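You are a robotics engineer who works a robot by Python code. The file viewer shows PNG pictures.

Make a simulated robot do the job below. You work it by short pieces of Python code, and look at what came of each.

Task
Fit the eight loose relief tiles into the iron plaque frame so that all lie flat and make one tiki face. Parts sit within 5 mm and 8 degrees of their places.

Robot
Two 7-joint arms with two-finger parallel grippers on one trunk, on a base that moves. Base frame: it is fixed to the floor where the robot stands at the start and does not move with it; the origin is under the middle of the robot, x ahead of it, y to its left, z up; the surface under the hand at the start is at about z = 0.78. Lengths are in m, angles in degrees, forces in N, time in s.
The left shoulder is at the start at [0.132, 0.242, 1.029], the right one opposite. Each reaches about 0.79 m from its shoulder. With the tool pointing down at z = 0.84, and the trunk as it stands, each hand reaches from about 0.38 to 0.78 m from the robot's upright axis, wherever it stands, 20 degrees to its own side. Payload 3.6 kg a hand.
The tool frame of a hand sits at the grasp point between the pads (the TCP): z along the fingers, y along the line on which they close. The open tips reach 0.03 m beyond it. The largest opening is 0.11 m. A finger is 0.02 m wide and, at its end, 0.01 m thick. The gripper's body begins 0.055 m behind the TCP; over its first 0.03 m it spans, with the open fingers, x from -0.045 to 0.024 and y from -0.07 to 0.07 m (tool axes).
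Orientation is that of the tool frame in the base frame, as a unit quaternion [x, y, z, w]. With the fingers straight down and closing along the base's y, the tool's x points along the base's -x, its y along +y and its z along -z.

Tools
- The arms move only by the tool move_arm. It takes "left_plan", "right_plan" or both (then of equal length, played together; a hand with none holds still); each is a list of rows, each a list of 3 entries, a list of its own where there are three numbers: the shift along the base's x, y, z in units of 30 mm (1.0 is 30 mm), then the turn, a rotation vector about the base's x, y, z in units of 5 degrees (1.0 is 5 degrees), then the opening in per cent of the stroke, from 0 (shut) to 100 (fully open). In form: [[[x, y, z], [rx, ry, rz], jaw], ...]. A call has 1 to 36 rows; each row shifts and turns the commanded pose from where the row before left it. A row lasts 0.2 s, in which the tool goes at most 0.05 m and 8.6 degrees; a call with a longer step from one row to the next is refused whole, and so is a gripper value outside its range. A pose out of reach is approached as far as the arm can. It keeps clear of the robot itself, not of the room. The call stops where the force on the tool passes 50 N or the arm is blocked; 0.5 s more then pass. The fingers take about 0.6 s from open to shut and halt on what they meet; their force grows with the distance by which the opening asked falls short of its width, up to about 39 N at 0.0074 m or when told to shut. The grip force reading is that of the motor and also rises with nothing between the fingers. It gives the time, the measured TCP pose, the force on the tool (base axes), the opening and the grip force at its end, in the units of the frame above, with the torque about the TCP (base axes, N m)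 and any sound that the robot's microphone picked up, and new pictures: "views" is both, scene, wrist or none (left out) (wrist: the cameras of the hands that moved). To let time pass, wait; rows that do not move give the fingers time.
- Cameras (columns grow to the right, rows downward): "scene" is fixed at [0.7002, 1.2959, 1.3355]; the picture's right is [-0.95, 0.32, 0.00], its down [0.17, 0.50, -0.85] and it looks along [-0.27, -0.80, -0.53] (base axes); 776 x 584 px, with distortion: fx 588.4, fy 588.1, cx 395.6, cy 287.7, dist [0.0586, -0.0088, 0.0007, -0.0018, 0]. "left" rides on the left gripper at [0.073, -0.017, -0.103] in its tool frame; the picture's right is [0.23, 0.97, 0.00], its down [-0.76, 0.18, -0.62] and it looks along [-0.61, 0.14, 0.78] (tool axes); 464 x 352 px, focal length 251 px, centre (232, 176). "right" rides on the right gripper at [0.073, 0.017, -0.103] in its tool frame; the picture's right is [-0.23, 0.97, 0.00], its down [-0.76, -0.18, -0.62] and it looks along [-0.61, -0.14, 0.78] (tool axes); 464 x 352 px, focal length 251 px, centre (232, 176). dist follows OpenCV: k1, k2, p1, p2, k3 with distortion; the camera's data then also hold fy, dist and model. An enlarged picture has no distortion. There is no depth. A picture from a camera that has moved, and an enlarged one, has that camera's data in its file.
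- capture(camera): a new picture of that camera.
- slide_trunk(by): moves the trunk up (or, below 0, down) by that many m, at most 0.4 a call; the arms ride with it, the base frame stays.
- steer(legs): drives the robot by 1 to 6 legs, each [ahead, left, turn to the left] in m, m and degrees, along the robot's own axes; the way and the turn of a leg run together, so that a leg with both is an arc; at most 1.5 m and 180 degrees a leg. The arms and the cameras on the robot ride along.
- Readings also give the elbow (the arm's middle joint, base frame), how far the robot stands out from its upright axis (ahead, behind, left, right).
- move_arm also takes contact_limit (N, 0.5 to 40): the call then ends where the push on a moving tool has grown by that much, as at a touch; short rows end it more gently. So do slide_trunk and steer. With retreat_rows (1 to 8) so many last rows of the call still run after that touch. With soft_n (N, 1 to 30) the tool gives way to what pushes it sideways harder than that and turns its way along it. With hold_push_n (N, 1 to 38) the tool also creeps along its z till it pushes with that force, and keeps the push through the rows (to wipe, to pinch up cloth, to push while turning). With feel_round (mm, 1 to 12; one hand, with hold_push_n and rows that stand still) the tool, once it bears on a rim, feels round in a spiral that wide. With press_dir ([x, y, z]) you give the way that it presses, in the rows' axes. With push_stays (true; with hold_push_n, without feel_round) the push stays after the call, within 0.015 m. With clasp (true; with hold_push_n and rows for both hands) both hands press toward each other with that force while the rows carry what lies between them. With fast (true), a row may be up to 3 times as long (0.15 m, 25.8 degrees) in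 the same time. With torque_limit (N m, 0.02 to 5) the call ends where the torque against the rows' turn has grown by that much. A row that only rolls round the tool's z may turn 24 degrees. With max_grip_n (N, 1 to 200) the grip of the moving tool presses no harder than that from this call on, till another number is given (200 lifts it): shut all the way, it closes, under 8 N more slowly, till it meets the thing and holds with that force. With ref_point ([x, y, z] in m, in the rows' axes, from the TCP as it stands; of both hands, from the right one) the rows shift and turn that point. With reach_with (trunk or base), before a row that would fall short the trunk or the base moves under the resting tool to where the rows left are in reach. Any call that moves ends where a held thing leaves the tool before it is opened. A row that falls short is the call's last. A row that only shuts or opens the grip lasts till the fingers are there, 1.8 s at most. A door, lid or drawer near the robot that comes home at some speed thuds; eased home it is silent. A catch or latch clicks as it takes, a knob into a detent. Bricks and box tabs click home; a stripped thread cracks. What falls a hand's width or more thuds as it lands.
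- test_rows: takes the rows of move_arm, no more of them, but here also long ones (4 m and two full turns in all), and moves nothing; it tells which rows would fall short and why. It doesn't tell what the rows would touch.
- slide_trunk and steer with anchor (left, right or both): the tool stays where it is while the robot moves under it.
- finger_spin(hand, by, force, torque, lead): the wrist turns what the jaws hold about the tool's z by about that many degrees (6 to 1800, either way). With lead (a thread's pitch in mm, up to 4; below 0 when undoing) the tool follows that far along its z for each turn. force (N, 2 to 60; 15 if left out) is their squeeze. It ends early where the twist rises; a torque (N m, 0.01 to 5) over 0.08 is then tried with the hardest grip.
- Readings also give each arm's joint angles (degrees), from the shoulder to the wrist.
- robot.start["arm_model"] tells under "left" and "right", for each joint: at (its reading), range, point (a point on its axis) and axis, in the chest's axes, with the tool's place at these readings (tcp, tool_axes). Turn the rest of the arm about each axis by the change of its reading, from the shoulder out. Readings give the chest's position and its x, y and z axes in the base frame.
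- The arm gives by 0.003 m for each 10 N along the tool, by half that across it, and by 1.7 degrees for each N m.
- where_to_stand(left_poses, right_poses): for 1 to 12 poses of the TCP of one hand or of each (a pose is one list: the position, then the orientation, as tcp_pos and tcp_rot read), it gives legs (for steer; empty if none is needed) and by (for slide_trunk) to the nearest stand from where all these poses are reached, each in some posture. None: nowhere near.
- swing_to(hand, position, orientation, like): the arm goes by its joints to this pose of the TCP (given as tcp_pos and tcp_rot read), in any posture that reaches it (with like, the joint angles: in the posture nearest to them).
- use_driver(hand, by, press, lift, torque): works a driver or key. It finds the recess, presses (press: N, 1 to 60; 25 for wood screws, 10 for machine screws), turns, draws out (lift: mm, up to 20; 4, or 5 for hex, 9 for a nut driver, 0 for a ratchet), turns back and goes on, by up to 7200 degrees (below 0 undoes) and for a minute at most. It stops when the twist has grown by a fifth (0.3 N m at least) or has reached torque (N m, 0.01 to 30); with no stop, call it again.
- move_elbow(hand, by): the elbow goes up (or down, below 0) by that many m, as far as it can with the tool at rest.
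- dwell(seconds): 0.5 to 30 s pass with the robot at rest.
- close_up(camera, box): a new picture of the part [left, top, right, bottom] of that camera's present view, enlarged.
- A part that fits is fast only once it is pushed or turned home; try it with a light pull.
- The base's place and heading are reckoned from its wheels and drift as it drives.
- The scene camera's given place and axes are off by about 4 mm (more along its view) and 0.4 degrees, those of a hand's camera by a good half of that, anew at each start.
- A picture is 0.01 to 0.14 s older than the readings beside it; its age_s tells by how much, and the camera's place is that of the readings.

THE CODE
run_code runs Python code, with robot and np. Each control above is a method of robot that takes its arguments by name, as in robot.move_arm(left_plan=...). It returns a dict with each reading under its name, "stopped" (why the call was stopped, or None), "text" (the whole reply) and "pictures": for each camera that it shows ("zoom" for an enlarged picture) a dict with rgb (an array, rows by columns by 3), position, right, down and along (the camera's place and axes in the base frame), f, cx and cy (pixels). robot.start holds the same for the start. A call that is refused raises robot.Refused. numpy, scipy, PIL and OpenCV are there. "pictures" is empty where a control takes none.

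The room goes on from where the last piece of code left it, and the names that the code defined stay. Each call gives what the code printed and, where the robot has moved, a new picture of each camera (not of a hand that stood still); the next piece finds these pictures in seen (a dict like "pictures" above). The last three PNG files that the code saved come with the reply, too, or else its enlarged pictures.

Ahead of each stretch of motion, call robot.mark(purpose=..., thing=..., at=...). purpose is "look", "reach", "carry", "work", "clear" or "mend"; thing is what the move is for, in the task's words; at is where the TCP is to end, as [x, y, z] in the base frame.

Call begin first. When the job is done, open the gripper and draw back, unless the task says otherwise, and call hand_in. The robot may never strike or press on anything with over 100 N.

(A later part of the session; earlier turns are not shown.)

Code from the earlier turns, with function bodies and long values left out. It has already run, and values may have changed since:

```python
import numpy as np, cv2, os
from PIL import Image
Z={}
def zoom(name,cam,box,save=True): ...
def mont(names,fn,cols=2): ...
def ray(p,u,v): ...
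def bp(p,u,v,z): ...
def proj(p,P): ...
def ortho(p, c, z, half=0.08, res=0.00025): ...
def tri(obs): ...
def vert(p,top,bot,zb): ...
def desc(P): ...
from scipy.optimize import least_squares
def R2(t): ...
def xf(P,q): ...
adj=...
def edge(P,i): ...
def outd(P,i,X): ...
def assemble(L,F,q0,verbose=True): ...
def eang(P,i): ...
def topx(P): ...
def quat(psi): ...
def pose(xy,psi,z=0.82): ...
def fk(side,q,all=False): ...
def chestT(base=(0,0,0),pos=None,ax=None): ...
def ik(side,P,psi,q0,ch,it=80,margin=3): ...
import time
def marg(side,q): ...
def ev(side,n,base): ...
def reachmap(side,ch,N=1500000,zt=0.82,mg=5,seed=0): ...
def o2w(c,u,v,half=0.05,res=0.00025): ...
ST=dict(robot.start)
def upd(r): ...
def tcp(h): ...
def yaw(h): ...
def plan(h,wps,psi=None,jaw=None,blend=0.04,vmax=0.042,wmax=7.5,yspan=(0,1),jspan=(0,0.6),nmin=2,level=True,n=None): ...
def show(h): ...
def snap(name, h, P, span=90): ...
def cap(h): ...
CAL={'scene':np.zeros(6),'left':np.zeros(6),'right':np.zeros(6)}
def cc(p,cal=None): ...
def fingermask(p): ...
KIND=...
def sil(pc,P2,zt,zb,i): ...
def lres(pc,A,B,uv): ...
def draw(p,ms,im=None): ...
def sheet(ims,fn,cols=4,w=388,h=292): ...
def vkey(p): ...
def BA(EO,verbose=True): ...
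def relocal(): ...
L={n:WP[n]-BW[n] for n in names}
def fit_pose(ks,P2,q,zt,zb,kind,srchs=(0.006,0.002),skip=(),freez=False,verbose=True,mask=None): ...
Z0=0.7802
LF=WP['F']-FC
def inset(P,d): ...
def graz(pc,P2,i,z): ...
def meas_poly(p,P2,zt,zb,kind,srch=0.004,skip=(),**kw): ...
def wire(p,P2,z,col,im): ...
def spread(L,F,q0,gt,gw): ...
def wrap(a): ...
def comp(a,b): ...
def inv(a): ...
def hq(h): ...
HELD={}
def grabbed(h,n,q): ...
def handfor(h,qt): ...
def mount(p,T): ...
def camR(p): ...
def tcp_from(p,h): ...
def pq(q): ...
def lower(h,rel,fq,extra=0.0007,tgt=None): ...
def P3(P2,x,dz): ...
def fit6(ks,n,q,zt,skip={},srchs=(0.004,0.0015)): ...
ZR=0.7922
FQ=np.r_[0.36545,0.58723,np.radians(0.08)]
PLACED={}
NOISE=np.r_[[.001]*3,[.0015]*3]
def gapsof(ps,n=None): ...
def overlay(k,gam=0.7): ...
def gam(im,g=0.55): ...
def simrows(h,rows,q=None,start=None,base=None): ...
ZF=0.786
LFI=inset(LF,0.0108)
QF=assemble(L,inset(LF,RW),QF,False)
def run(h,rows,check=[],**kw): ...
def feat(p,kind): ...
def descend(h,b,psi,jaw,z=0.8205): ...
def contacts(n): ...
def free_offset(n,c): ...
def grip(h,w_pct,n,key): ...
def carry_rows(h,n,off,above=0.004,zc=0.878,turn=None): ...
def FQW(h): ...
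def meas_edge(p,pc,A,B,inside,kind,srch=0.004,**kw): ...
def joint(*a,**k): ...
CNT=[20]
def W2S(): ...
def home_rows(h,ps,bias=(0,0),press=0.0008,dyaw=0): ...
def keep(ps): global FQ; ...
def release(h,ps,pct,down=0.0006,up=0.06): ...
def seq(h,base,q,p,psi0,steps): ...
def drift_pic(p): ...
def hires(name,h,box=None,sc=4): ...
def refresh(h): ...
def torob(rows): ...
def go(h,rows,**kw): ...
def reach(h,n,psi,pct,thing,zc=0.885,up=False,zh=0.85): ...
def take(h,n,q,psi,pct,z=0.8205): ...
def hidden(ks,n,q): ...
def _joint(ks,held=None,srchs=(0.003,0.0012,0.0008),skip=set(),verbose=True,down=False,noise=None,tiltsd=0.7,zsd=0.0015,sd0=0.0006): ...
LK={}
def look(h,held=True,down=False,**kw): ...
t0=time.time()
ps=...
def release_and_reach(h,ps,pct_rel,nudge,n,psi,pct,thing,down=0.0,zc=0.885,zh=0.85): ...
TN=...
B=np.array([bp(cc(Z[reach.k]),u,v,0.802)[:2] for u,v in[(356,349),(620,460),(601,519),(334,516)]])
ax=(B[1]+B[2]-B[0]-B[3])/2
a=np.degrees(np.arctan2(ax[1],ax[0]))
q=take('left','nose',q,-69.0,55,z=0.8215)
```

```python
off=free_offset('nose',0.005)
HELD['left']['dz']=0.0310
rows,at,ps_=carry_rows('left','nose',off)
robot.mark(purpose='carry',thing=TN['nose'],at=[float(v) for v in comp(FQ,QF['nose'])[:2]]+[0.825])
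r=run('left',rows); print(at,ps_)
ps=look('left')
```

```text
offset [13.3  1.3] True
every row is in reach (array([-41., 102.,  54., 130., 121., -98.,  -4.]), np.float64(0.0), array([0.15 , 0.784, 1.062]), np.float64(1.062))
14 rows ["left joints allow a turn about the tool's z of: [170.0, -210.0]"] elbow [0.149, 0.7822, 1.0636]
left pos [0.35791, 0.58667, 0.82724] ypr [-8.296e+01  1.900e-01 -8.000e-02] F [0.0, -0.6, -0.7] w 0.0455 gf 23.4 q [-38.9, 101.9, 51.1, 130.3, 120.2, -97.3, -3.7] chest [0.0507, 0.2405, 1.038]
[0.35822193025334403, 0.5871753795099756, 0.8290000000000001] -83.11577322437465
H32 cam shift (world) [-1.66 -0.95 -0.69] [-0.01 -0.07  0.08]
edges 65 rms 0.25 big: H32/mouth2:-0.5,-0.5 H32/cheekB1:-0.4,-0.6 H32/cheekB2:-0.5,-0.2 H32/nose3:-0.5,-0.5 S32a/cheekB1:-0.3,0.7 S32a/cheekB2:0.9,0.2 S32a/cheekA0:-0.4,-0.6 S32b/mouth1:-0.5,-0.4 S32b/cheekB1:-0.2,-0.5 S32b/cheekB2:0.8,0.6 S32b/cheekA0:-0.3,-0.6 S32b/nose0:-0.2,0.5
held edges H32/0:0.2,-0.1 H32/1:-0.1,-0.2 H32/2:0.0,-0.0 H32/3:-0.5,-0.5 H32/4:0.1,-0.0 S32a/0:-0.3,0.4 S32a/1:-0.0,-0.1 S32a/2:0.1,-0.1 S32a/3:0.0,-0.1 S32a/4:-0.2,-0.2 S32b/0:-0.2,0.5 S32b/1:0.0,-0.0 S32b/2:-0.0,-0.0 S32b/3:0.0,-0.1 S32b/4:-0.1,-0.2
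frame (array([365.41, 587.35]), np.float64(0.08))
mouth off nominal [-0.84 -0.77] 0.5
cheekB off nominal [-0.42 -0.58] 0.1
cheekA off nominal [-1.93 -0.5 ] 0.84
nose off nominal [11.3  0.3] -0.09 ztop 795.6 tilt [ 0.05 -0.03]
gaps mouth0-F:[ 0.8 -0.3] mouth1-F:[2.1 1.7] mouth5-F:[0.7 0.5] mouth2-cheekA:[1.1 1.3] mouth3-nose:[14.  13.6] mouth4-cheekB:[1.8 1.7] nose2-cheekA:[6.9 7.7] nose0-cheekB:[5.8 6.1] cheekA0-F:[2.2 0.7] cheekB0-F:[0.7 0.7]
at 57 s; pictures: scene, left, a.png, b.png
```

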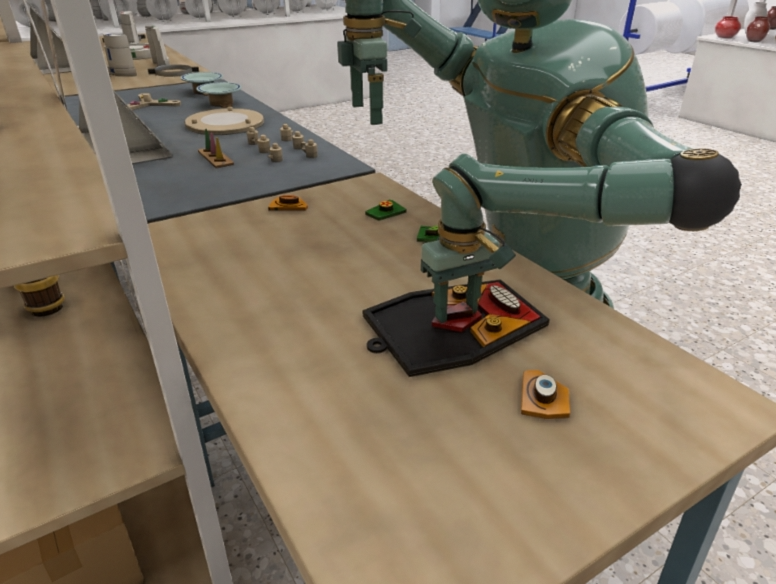

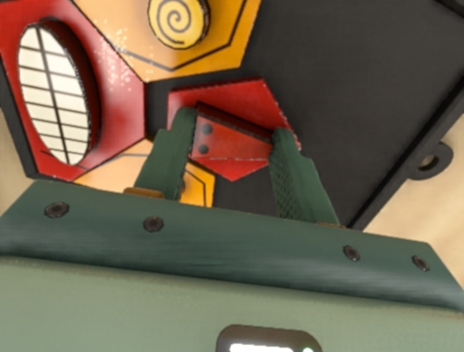

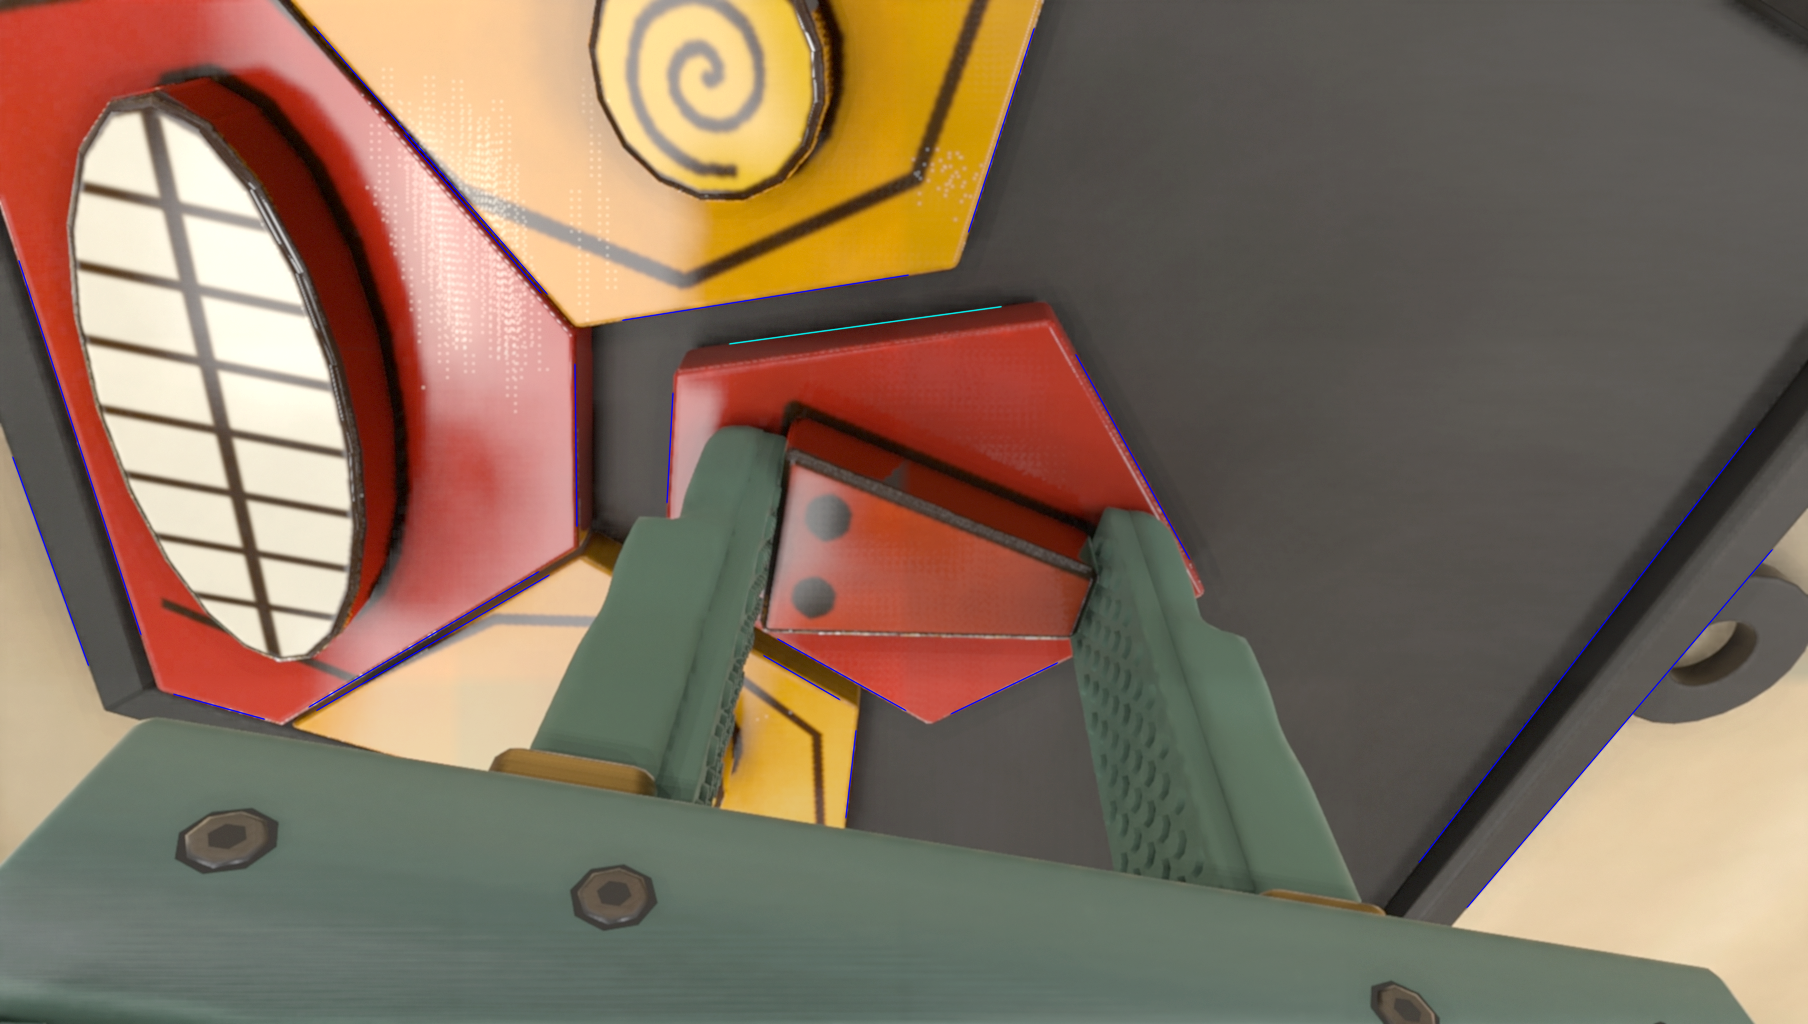

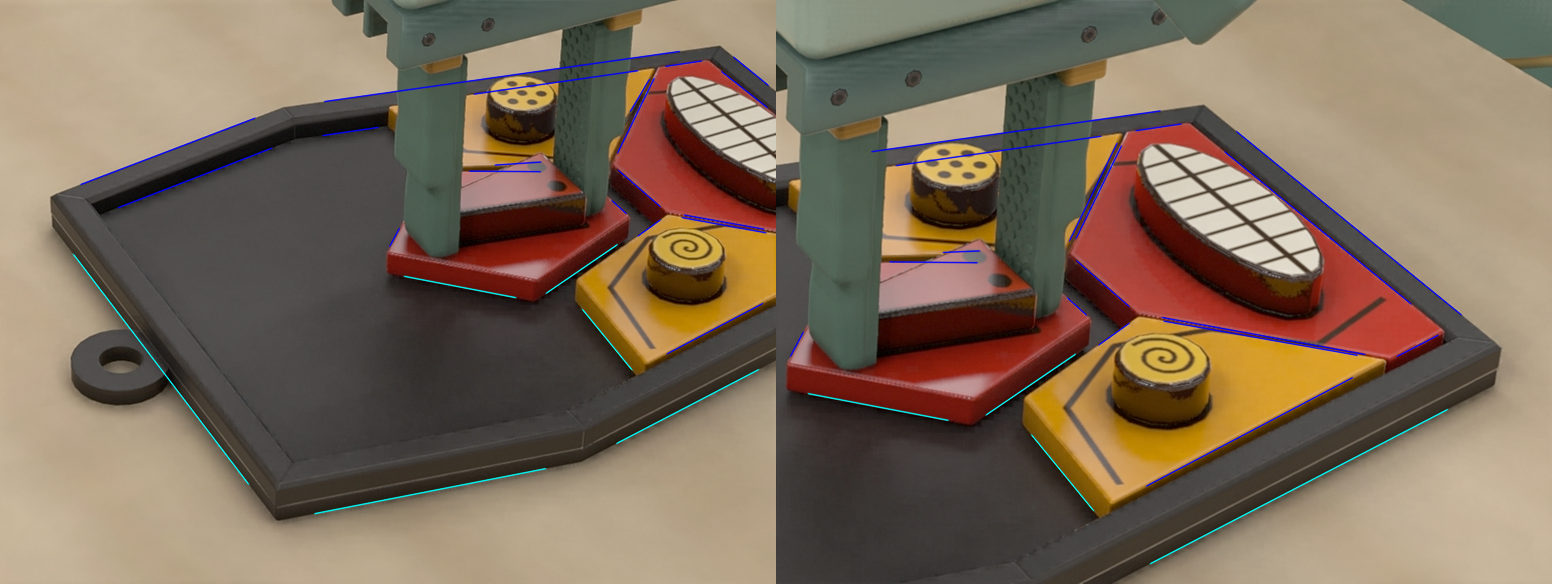

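```python
def best_target(n,ps,gt=1.4,gw=1.1,prior=0.25):
    Fi=xf(LFI,ps['F']); q0=comp(ps['F'],QF[n])
    def g(q):
        W={m:xf(L[m],ps[m][:3]) for m in PLACED}; W[n]=xf(L[n],q); o=[]
        for a,i,b,j in adj:
            if n in(a,b) and a in W and (b=='F' or b in W):
                e=np.array(edge(W[a],i)); o.append((-outd(Fi,j,e)*1000-gw) if b=='F' else outd(W[b],j,e)*1000-gt)
        return np.concatenate(o)
    s=least_squares(lambda q:np.r_[g(q),(q-q0)*[1000*prior,1000*prior,60]],q0)
    d=comp(inv(ps['F']),s.x)-QF[n]; print('target off nominal',(d[:2]*1000).round(2),round(wrap(np.degrees(d[2])),2),'gap errors',g(s.x).round(1)); return d[:2]*1000,wrap(np.degrees(d[2]))
keep(ps); bias,dy=best_target('nose',ps)
r=go('left',home_rows('left',ps,bias,press=0.0,dyaw=dy),contact_limit=15); print(r['left_wrist_torque'])
ps=look('left',down=True)
```

```text
target off nominal [-1.4  -0.25] 0.27 gap errors [-0.1 -0.4  0.1  0.7  0.4  0.5]
home [-12.71  -0.57] 0.36 -1.64
8 rows ['left_mean force: [0.14, 0.08, -0.73]', 'right_mean force: [0.12, 0.0, -0.11]', "left joints allow a turn about the tool's z of: [170.0, -170.0]"] elbow [0.1414, 0.786, 1.0581]
left pos [0.34476, 0.58636, 0.82445] ypr [-8.251e+01  3.500e-01 -5.000e-02] F [-0.4, -0.2, 0.0] w 0.0455 gf 22.4 q [-38.0, 99.6, 50.4, 133.1, 119.8, -98.6, -1.7] chest [0.0507, 0.2405, 1.038]
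[0.04, 0.02, 0.01]
H33 cam shift (world) [-1.56 -1.5   0.76] [-0.08 -0.06  0.02]
edges 61 rms 0.26 big: H33/mouth2:-0.5,-0.4 H33/cheekB1:-0.4,-0.6 H33/nose3:-0.3,-0.5 S33a/mouth3:0.4,0.6 S33a/cheekB2:0.9,0.6 S33a/cheekA0:-0.5,-0.6 S33b/mouth1:-0.5,-0.4 S33b/mouth3:0.4,0.5 S33b/cheekB2:0.7,0.5 S33b/cheekA0:-0.4,-0.6
held edges H33/0:0.2,-0.1 H33/1:-0.2,-0.1 H33/2:-0.1,-0.2 H33/3:-0.3,-0.5 H33/4:0.0,-0.0 S33a/0:-0.3,0.3 S33a/1:0.1,0.0 S33a/2:-0.0,-0.1 S33a/3:0.0,-0.1 S33a/4:-0.2,-0.2 S33b/0:-0.3,0.4 S33b/1:-0.0,-0.1 S33b/2:-0.1,-0.3 S33b/3:0.1,-0.1 S33b/4:-0.0,-0.1
frame (array([365.4 , 587.34]), np.float64(0.06))
mouth off nominal [-0.81 -0.93] 0.48
cheekB off nominal [-0.54 -0.83] 0.19
cheekA off nominal [-1.91 -0.69] 0.87
nose off nominal [-1.65 -0.86] 0.53 ztop 793.9 tilt [ 0.05 -0.21]
gaps mouth0-F:[ 0.8 -0.3] mouth1-F:[2.2 1.9] mouth5-F:[0.5 0.4] mouth2-cheekA:[1.  1.3] mouth3-nose:[0.8 0.7] mouth4-cheekB:[1.7 1.8] nose2-cheekA:[1.9 2.2] nose0-cheekB:[1.5 1.4] cheekA0-F:[2.4 0.8] cheekB0-F:[0.5 0.4]
at 59 s; pictures: scene, left, a.png, b.png
```

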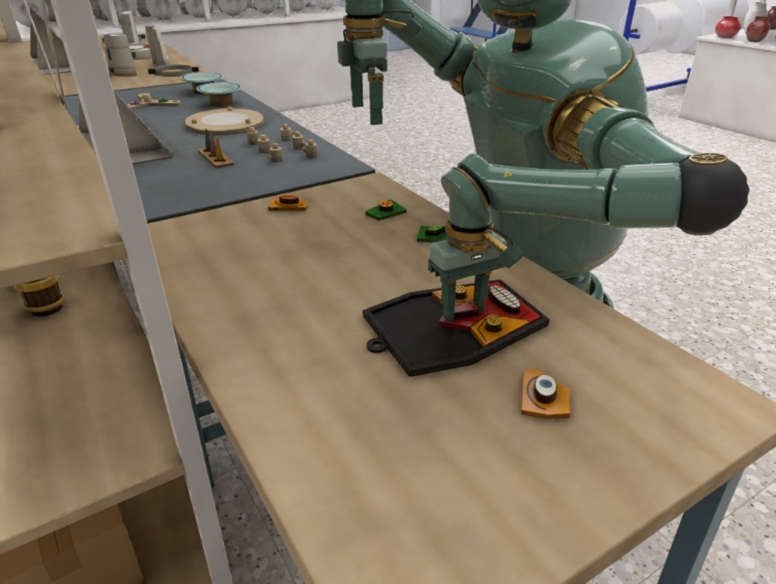

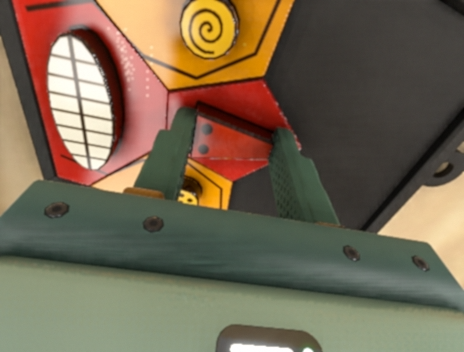

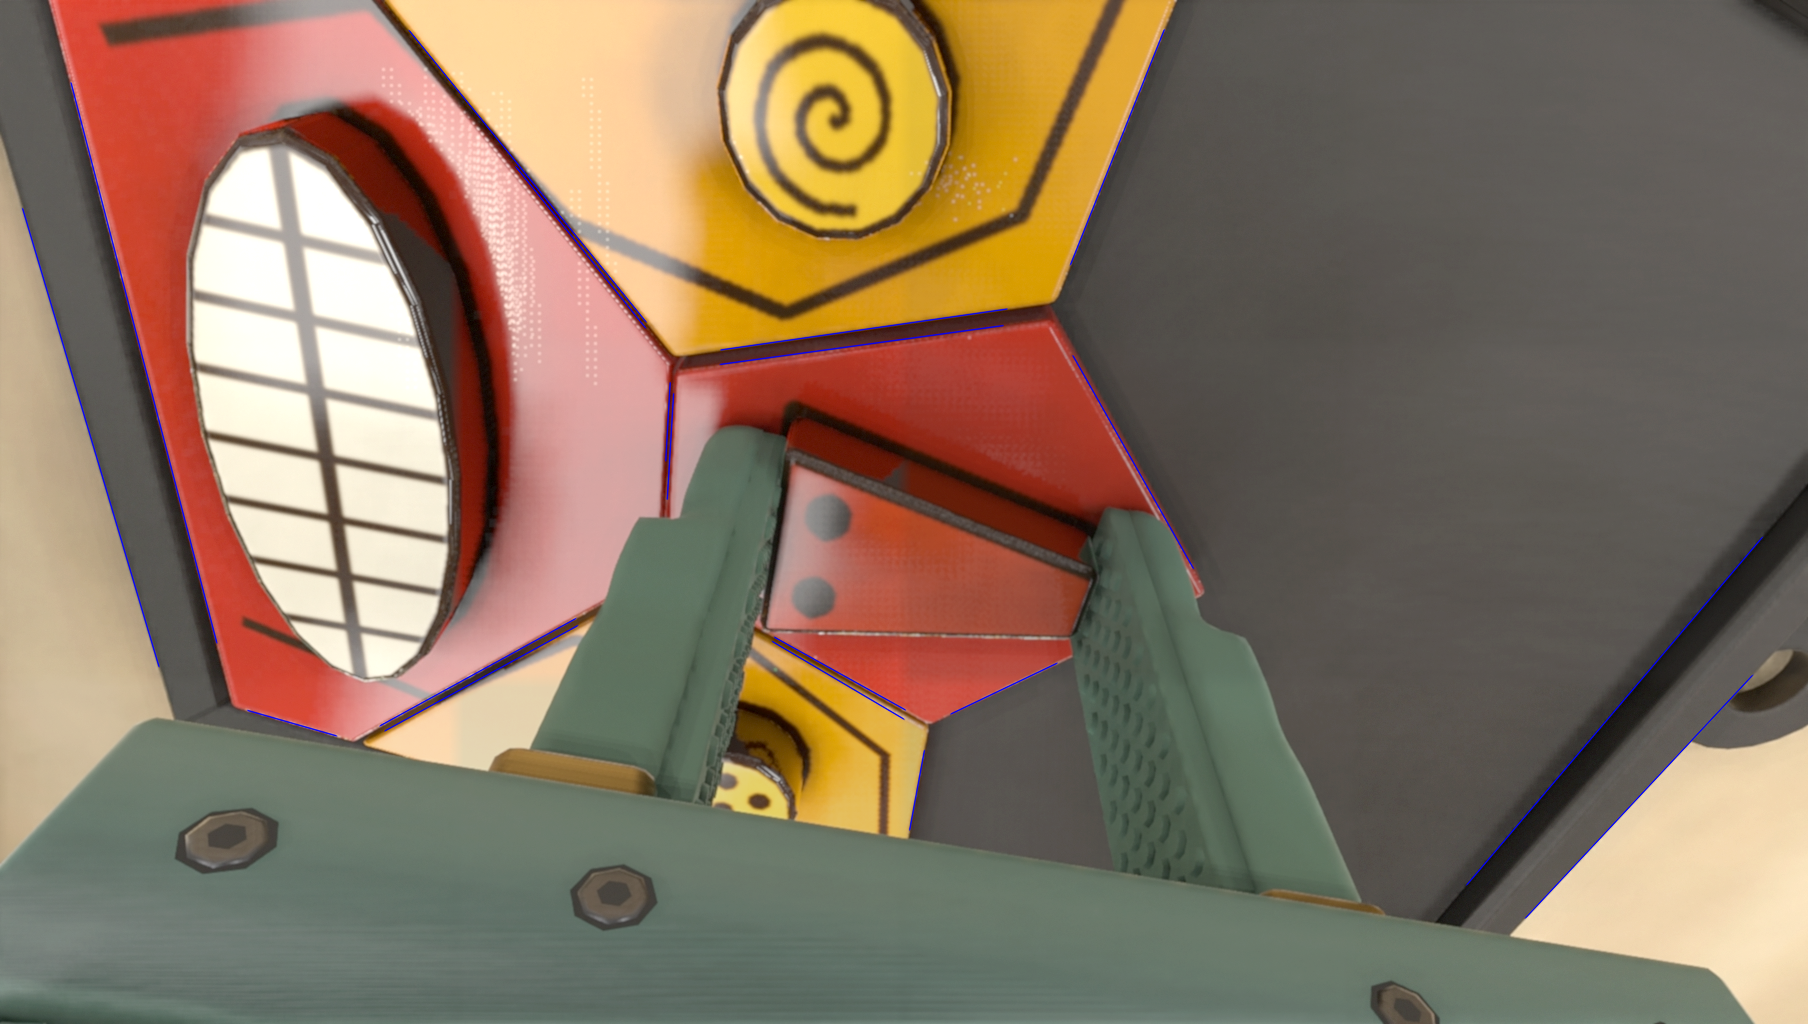

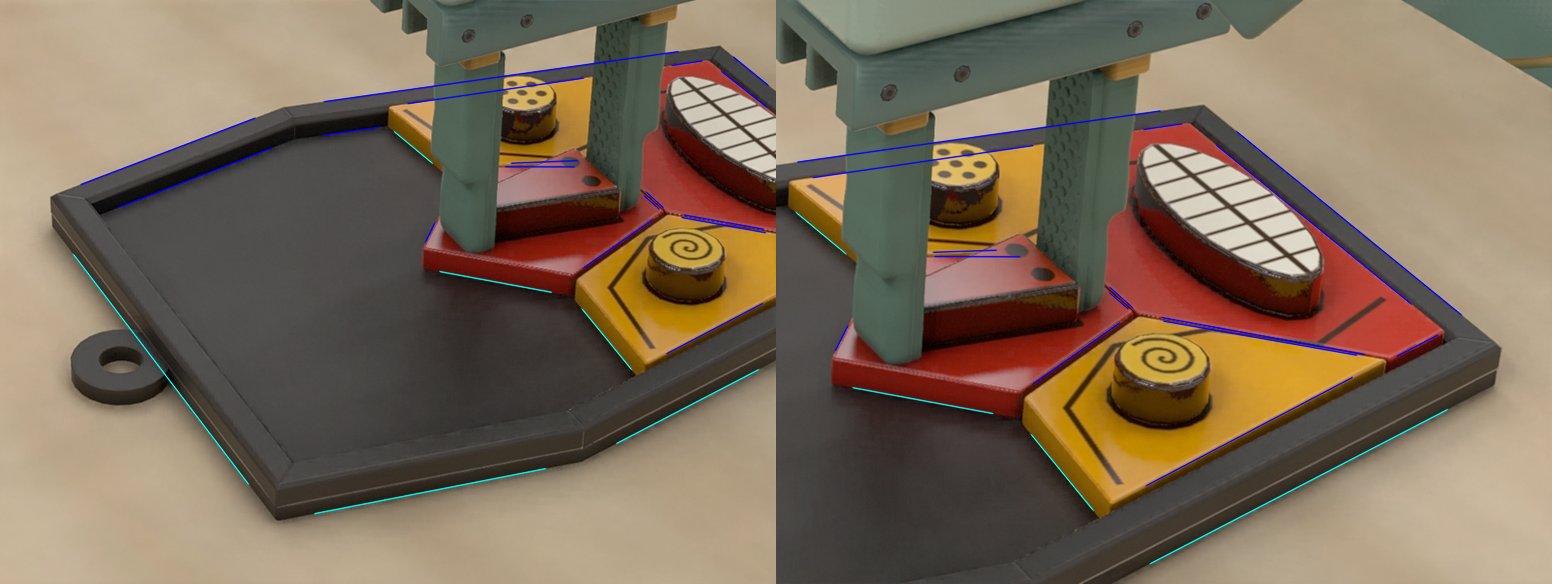

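```python
def release_and_reach(h,ps,pct_rel,n,psi,pct,lift=0.0,zc=0.885,zh=0.85):
    m=HELD[h]['n']; PLACED[m]=ps[m][:3].copy(); keep(ps); p0,_=tcp(h)
    robot.mark(purpose='clear',thing=TN[m],at=[float(p0[0]),float(p0[1]),float(p0[2])])
    go(h,([[[0,0,lift/0.03],[0,0,0],pct_rel]] if lift else [])+[[[0,0,0],[0,0,0],pct_rel]])
    if n: return reach(h,n,psi,pct,TN[n],zc,zh=zh)
q=release_and_reach('left',ps,52,'eyeA',-123,42,lift=0.0007)
print(ST['left_tcp_pos'])
```

```text
2 rows ["left joints allow a turn about the tool's z of: [170.0, -170.0]"] elbow [0.1414, 0.786, 1.0581]
left pos [0.3446, 0.58593, 0.82455] ypr [-8.252e+01  3.400e-01 -8.000e-02] F [-0.7, -0.4, -0.3] w 0.0573 gf 0.0 q [-38.0, 99.7, 50.4, 133.1, 119.8, -98.5, -1.7] chest [0.0506, 0.2404, 1.038]
every row is in reach (array([ -16.,   68.,   46.,  111.,  125., -133.,  -69.]), np.float64(0.0), array([0.031, 0.78 , 0.942]), np.float64(0.942))
9 rows ["left joints allow a turn about the tool's z of: [120.0, -250.0]"] elbow [0.0276, 0.7846, 0.9681]
left pos [0.31179, 0.78266, 0.85256] ypr [-1.2312e+02 -5.0000e-01  6.0000e-02] F [-0.5, 0.7, -0.7] w 0.046 gf 0.0 q [-24.4, 72.3, 55.7, 111.5, 132.0, -134.0, -66.8] chest [0.0495, 0.2408, 1.0401]
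fit [312.84 784.31] 0.17 dz 0.00 [(0, 12, [0.03, 0.03]), (1, 21, [0.02, 0.02]), (2, 50, [-0.0, -0.1]), (3, 58, [-0.21, -0.06]), (6, 113, [-0.2, -0.36])]
expected (array([312.15, 783.83]), np.float64(0.0))
[0.31179, 0.78266, 0.85256]
at 62 s; pictures: scene, left, a.png
```

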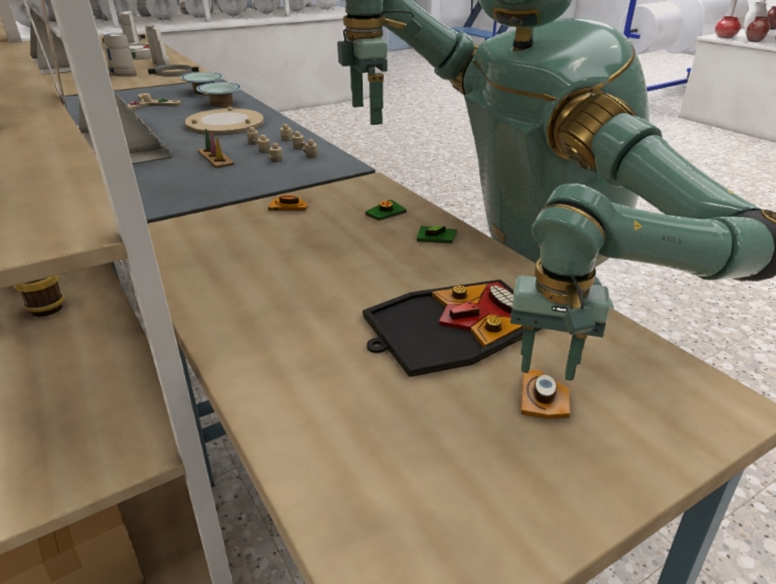

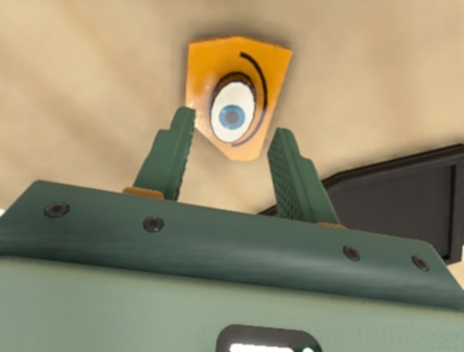

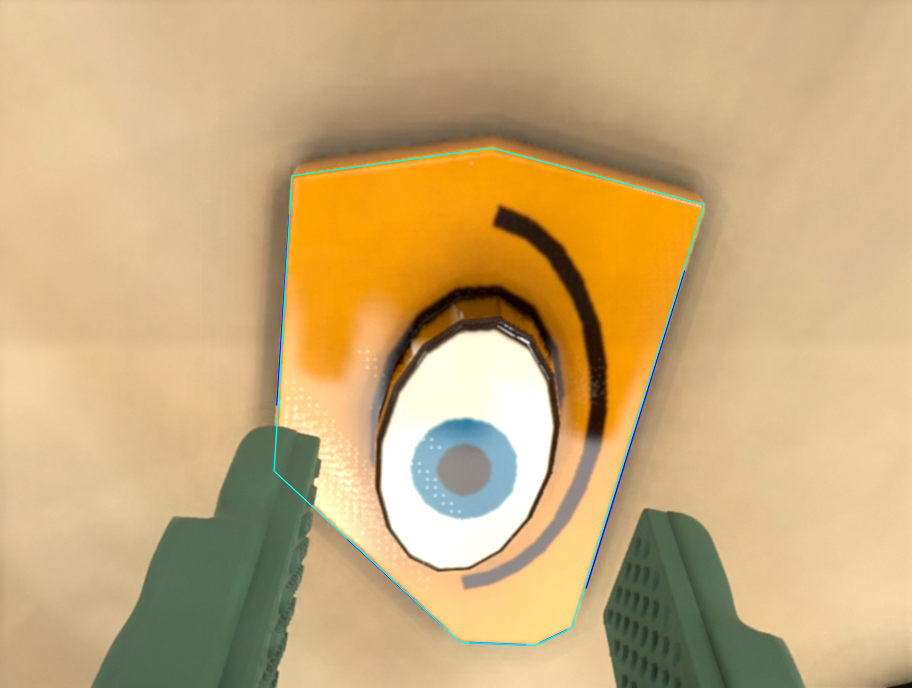

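```python
def boss_ellipse(k,c,thr):
    im=ortho(cc(Z[k]),c,0.802,0.035,0.0001); m=thr(im.astype(int)).astype(np.uint8)
    cs,_=cv2.findContours(m,cv2.RETR_EXTERNAL,cv2.CHAIN_APPROX_NONE); cs=[x for x in cs if cv2.pointPolygonTest(x,(350,350),False)>0]; (u,v),(a,b_),ang=cv2.fitEllipse(cs[0])
    print('boss',(o2w(c,u,v,0.035,0.0001)*1000).round(1),a/10,b_/10,'long axis',wrap(-ang)%180)
boss_ellipse(reach.k,q[:2],lambda im:im[...,2]>100)
q=take('left','eyeA',q,None,42,z=0.8225)
```

```text
boss [312.1 784.3] 26.974627685546874 42.370068359375 long axis 56.84208679199219
descend [  1.2   1.9 -30.1] 0
4 rows ["left joints allow a turn about the tool's z of: [120.0, -250.0]"] elbow [0.0269, 0.7822, 0.9572]
left pos [0.31187, 0.78651, 0.82135] ypr [-1.2319e+02 -5.0000e-01  4.0000e-02] F [-0.2, 0.2, -0.3] w 0.046 gf 0.1 q [-21.7, 70.2, 49.1, 110.6, 124.7, -128.4, -72.0] chest [0.0495, 0.2408, 1.0401]
fit [312.29 784.69] -0.36 dz 0.00 [(2, 27, [-0.05, 0.05]), (3, 32, [-0.04, -0.22]), (6, 41, [-0.1, -0.11])]
centre error 1.7 100
1 rows ['left_mean force: [0.02, -0.27, 0.16]', 'right_mean force: [0.01, 0.12, -0.07]', "left joints allow a turn about the tool's z of: [120.0, -250.0]"] elbow [0.0256, 0.7819, 0.9575]
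left pos [0.31262, 0.78601, 0.82039] ypr [-1.232e+02 -6.300e-01 -5.000e-02] F [-0.3, 0.0, 0.1] w 0.0289 gf 22.5 q [-21.7, 70.4, 49.0, 110.5, 124.8, -128.4, -72.0] chest [0.0496, 0.2409, 1.04]
fit [313.22 785.26] -0.06 dz -0.00 [(1, 21, [-0.02, 0.05]), (2, 37, [0.01, -0.04]), (3, 58, [-0.06, 0.12]), (6, 52, [0.13, -0.09])]
rel [-0.1  0.9] 123.1 dz 0.03208999999999995
at 64 s; pictures: scene, left, a.png
```

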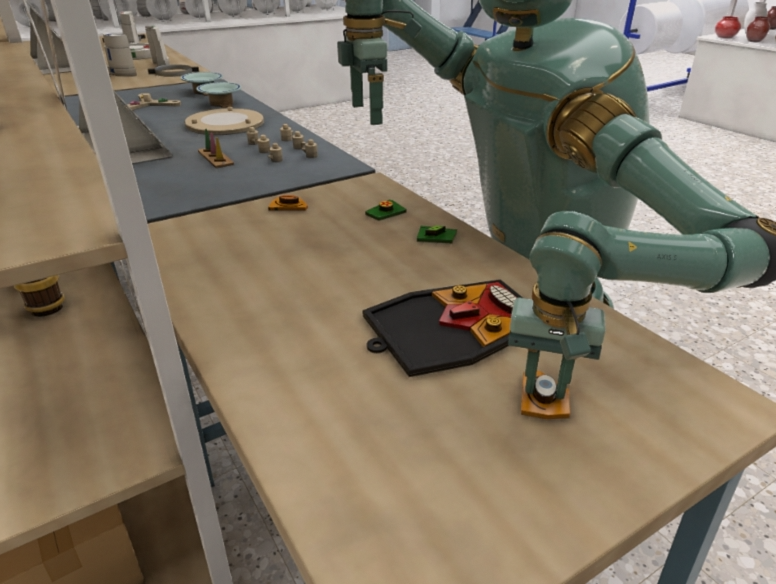

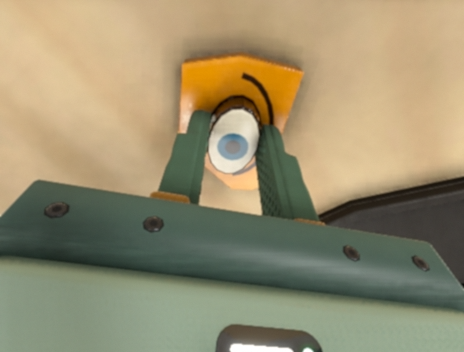

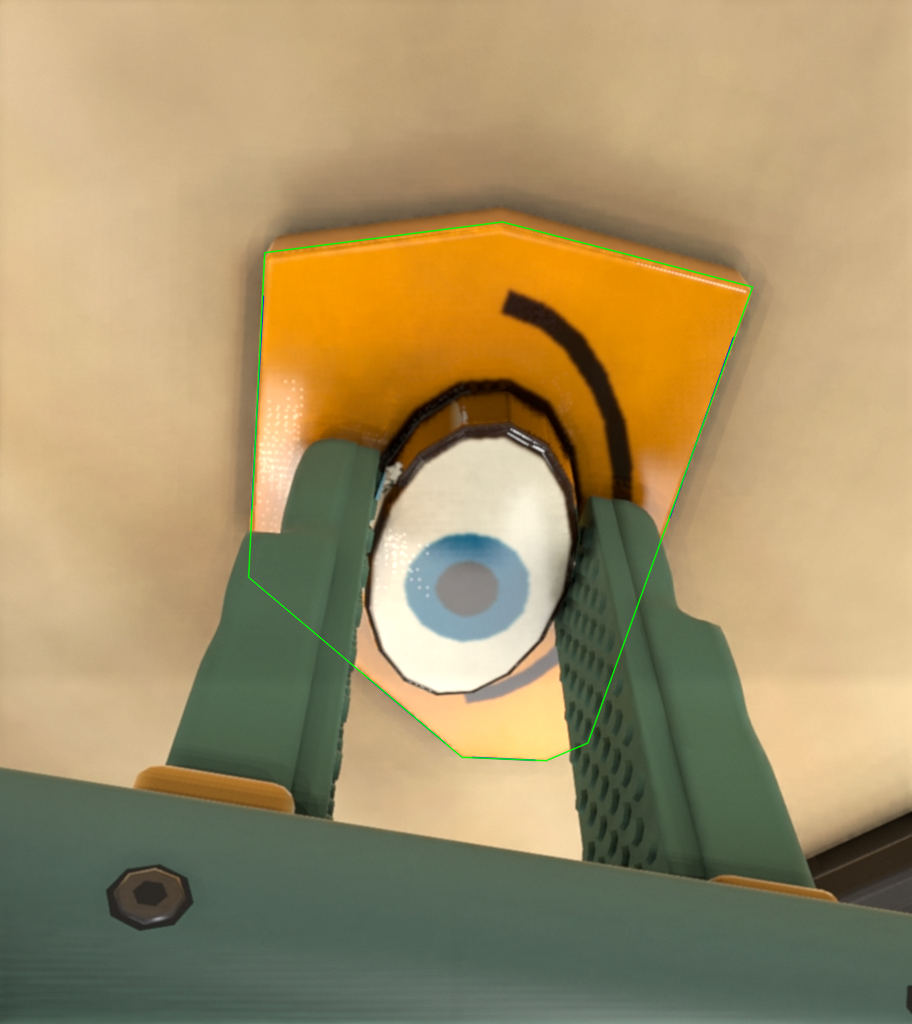

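```python
off=free_offset('eyeA',0.005)
HELD['left']['dz']=0.0325
rows,at,ps_=carry_rows('left','eyeA',off)
robot.mark(purpose='carry',thing=TN['eyeA'],at=[float(v) for v in comp(FQ,QF['eyeA'])[:2]]+[0.826])
r=run('left',rows); print(at,ps_)
ps=look('left')
```

```text
offset [15.5 -5.7] True
every row is in reach (array([-39., 103.,  50., 117., 122., -96., -25.]), np.float64(0.0), array([0.155, 0.781, 1.069]), np.float64(0.958))
12 rows ["left joints allow a turn about the tool's z of: [150.0, -230.0]"] elbow [0.1559, 0.7797, 1.0668]
left pos [0.39901, 0.63052, 0.83169] ypr [-91.95   0.2    0.15] F [0.4, 0.3, -1.5] w 0.0289 gf 21.8 q [-37.8, 103.0, 49.9, 118.2, 122.3, -96.7, -24.4] chest [0.0522, 0.2406, 1.0367]
[0.39724601195139553, 0.6307541723332272, 0.8305] -91.8585733514652
H37 cam shift (world) [-1.35 -1.49 -1.18] [-0.02 -0.05  0.  ]
edges 68 rms 0.25 big: H37/F3:0.6,0.6 H37/F4:0.6,0.4 H37/cheekA0:-0.5,-0.6 S37a/mouth3:0.3,0.6 S37a/cheekB1:0.1,1.2 S37a/cheekA0:-0.4,-0.5 S37b/mouth1:-0.5,-0.4 S37b/mouth3:0.3,0.5 S37b/cheekA0:-0.3,-0.5
held edges H37/1:0.1,0.1 H37/2:0.1,0.0 H37/3:-0.2,-0.2 H37/4:0.3,0.3 H37/5:0.4,0.3 H37/6:-0.1,-0.1 S37a/0:-0.0,-0.1 S37a/1:-0.2,-0.1 S37a/3:-0.1,0.0 S37a/4:-0.0,-0.0 S37a/5:0.0,0.1 S37a/6:-0.2,-0.4 S37b/3:-0.1,-0.0 S37b/4:-0.1,-0.1 S37b/5:-0.0,0.0
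frame (array([365.48, 587.39]), np.float64(0.07))
mouth off nominal [-1.1  -0.92] 0.47
cheekB off nominal [-0.77 -0.73] 0.36
cheekA off nominal [-2.01 -0.51] 0.8
nose off nominal [-1.5  -0.94] 0.51
eyeA off nominal [15.88 -7.14] -0.22 ztop 798.5 tilt [0.52 0.04]
gaps mouth0-F:[ 0.5 -0.5] mouth1-F:[2.1 1.8] mouth5-F:[0.5 0.4] mouth2-cheekA:[1.3 1.6] mouth3-nose:[1.3 1.2] mouth4-cheekB:[1.7 1.9] nose2-cheekA:[2.3 2.6] nose3-eyeA:[7.9 6.9] nose0-cheekB:[1.3 1.4] cheekA0-F:[2.2 0.7] cheekA1-eyeA:[20.3 19.3] cheekB0-F:[0.7 0.3] eyeA4-F:[12.7 12.9] eyeA5-F:[7.5 7.6]
at 67 s; pictures: scene, left, a.png, b.png
```

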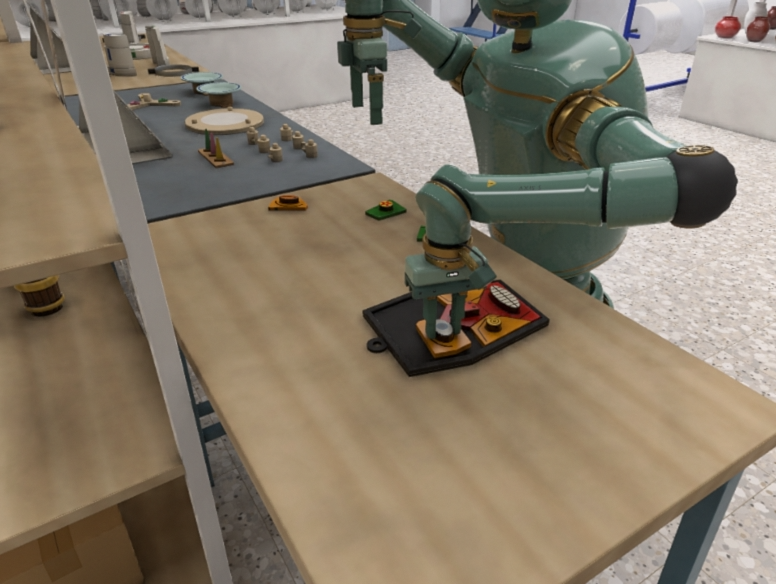

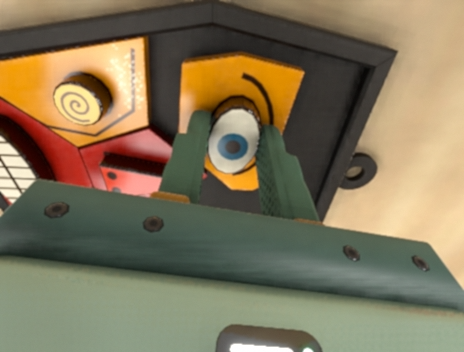

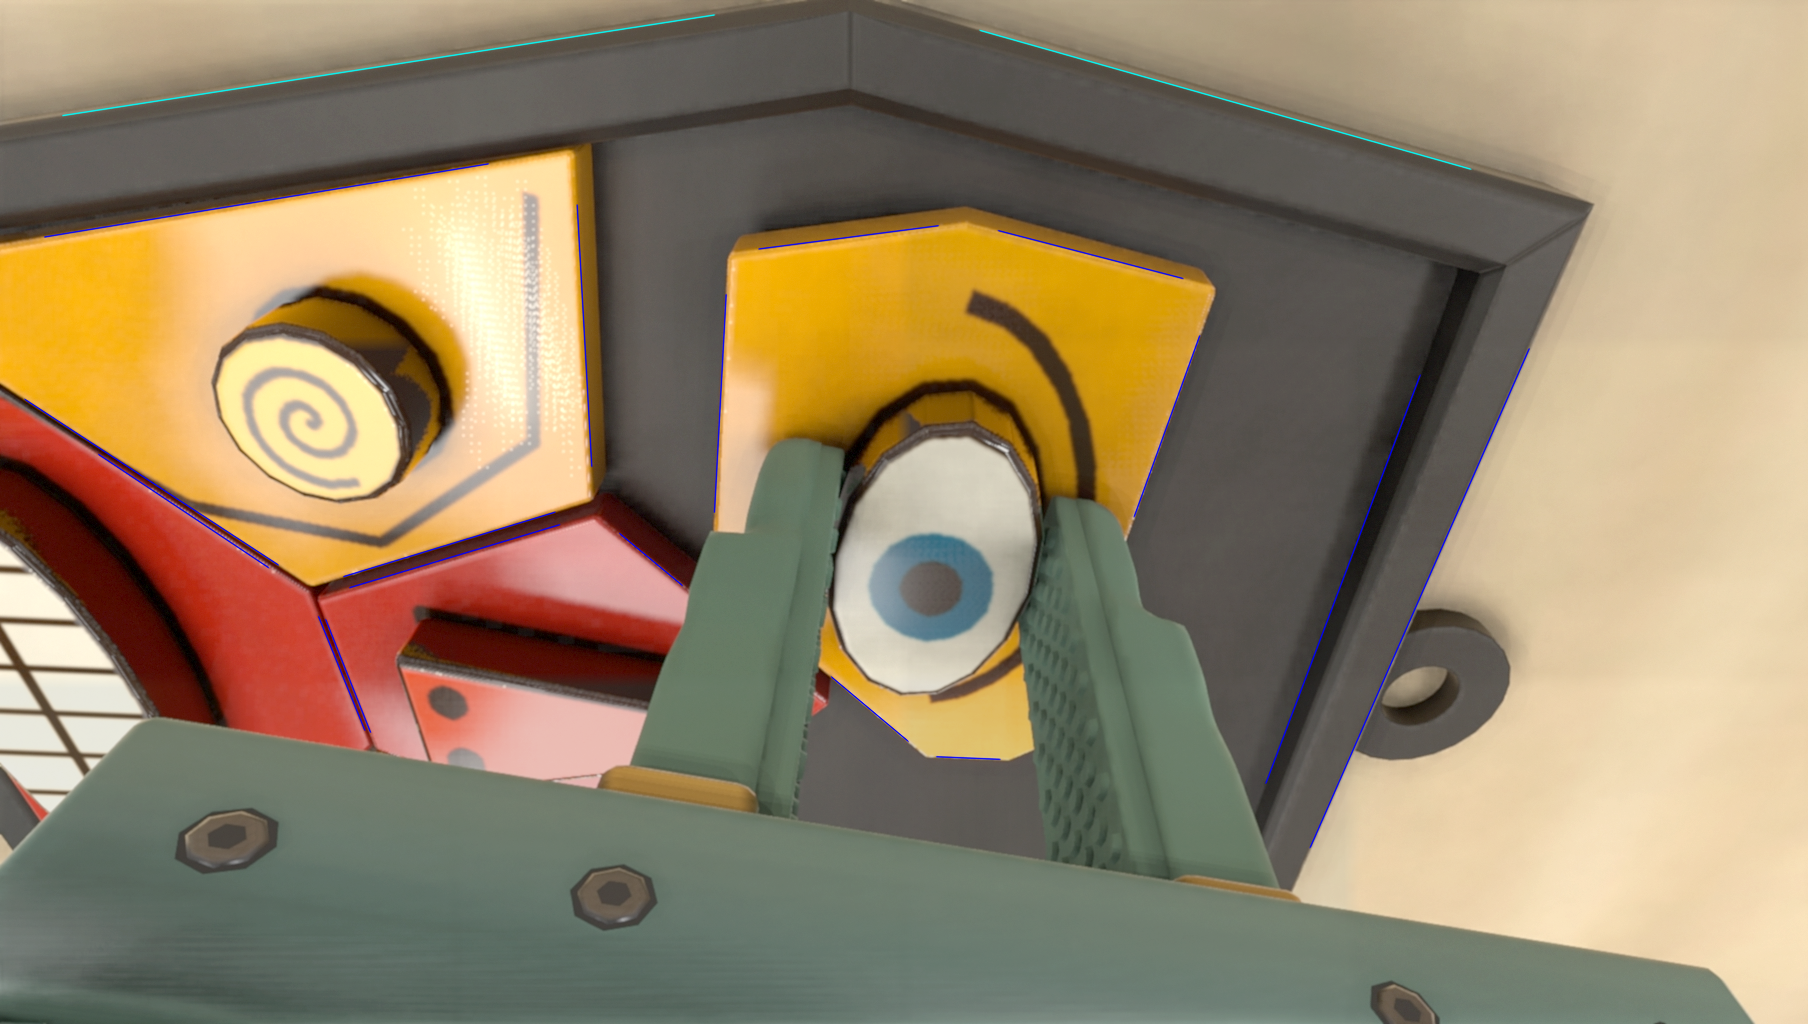

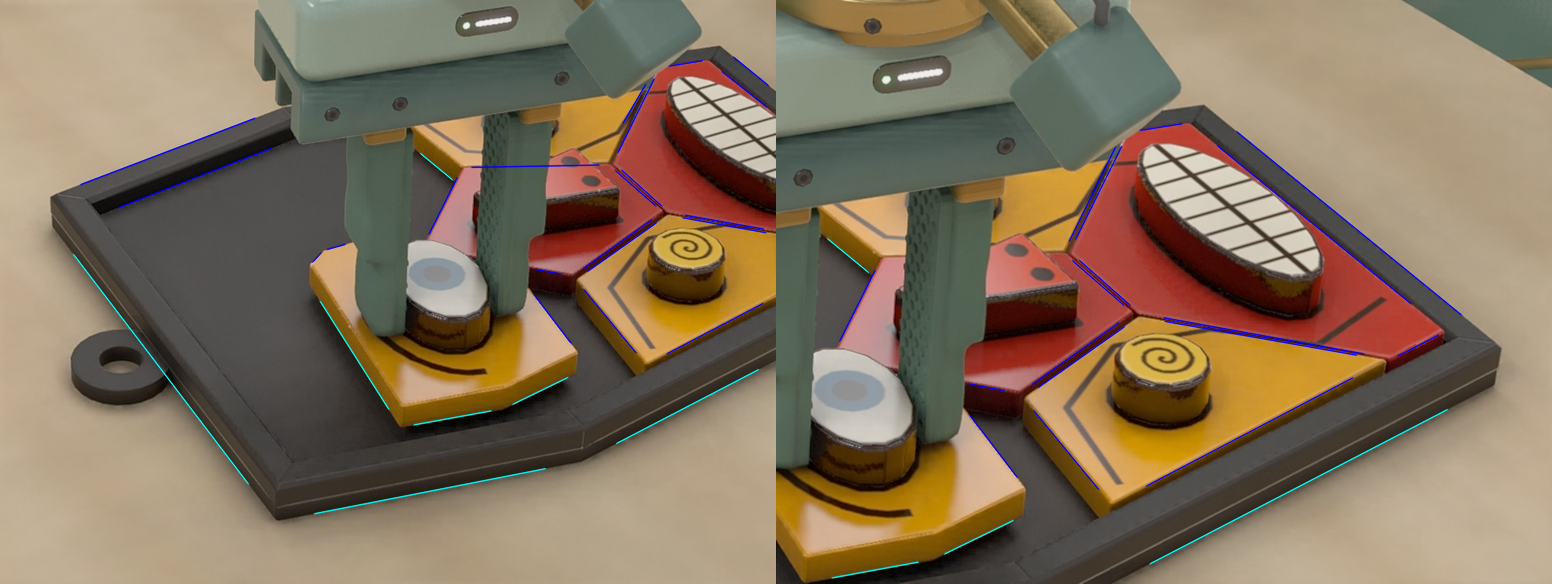

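```python
keep(ps); bias,dy=best_target('eyeA',ps,gt=1.7,gw=1.3,prior=0.8)
r=go('left',home_rows('left',ps,bias,press=0.0003,dyaw=dy),contact_limit=15); print(r['left_wrist_torque'])
ps=look('left',down=True)
```

```text
target off nominal [-1.73 -0.47] 0.4 gap errors [ 0.4  0.   0.7  0.3 -0.1 -0.3  0.3  0.1]
home [-17.61   6.65] 0.62 -4.79
8 rows ['left_mean force: [0.06, 1.04, 1.32]', 'right_mean force: [0.18, -0.14, 0.13]', "left joints allow a turn about the tool's z of: [150.0, -230.0]"] elbow [0.136, 0.7894, 1.0549]
left pos [0.38107, 0.63711, 0.8284] ypr [-9.093e+01  5.000e-02  1.900e-01] F [0.1, 0.7, 1.4] w 0.0289 gf 22.1 q [-36.1, 98.5, 48.9, 121.5, 121.5, -99.1, -22.7] chest [0.052, 0.2406, 1.0367]
[-0.05, -0.05, -0.03]
H38 cam shift (world) [-2.21 -1.37 -1.05] [-0.02 -0.07 -0.  ]
edges 65 rms 0.26 big: H38/F4:0.9,0.6 S38a/mouth3:0.5,0.7 S38a/cheekB2:0.7,0.5 S38a/cheekA0:-0.5,-0.6 S38b/mouth3:0.4,0.5 S38b/cheekB2:0.7,0.6 S38b/cheekA0:-0.3,-0.6
held edges H38/1:0.1,0.1 H38/2:0.1,-0.1 H38/3:-0.4,-0.2 H38/4:0.1,0.2 H38/5:0.2,0.3 H38/6:-0.2,-0.1 S38a/0:0.1,0.0 S38a/1:-0.2,-0.1 S38a/4:-0.3,-0.3 S38a/5:0.1,-0.2 S38a/6:-0.0,-0.1 S38b/1:-0.1,-0.0 S38b/4:-0.2,-0.2 S38b/5:0.1,-0.1 S38b/6:-0.0,-0.0
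frame (array([365.48, 587.39]), np.float64(0.09))
mouth off nominal [-1.01 -0.8 ] 0.22
cheekB off nominal [-1.08 -0.83] 0.28
cheekA off nominal [-2.21 -0.51] 0.68
nose off nominal [-1.53 -1.21] 0.35
eyeA off nominal [-2.79 -0.71] 0.98 ztop 795.0 tilt [ 0.16 -0.  ]
gaps mouth0-F:[ 0.3 -0.2] mouth1-F:[2.  1.7] mouth5-F:[0.6 0.6] mouth2-cheekA:[1.  1.3] mouth3-nose:[1.1 1. ] mouth4-cheekB:[1.4 1.9] nose2-cheekA:[2.6 2.9] nose3-eyeA:[1.3 1.6] nose0-cheekB:[1.2 1.4] cheekA0-F:[2.  0.7] cheekA1-eyeA:[1.1 1.3] cheekB0-F:[0.5 0.2] eyeA4-F:[1.3 0.9] eyeA5-F:[2.  1.4]
at 69 s; pictures: scene, left, a.png, b.png
```

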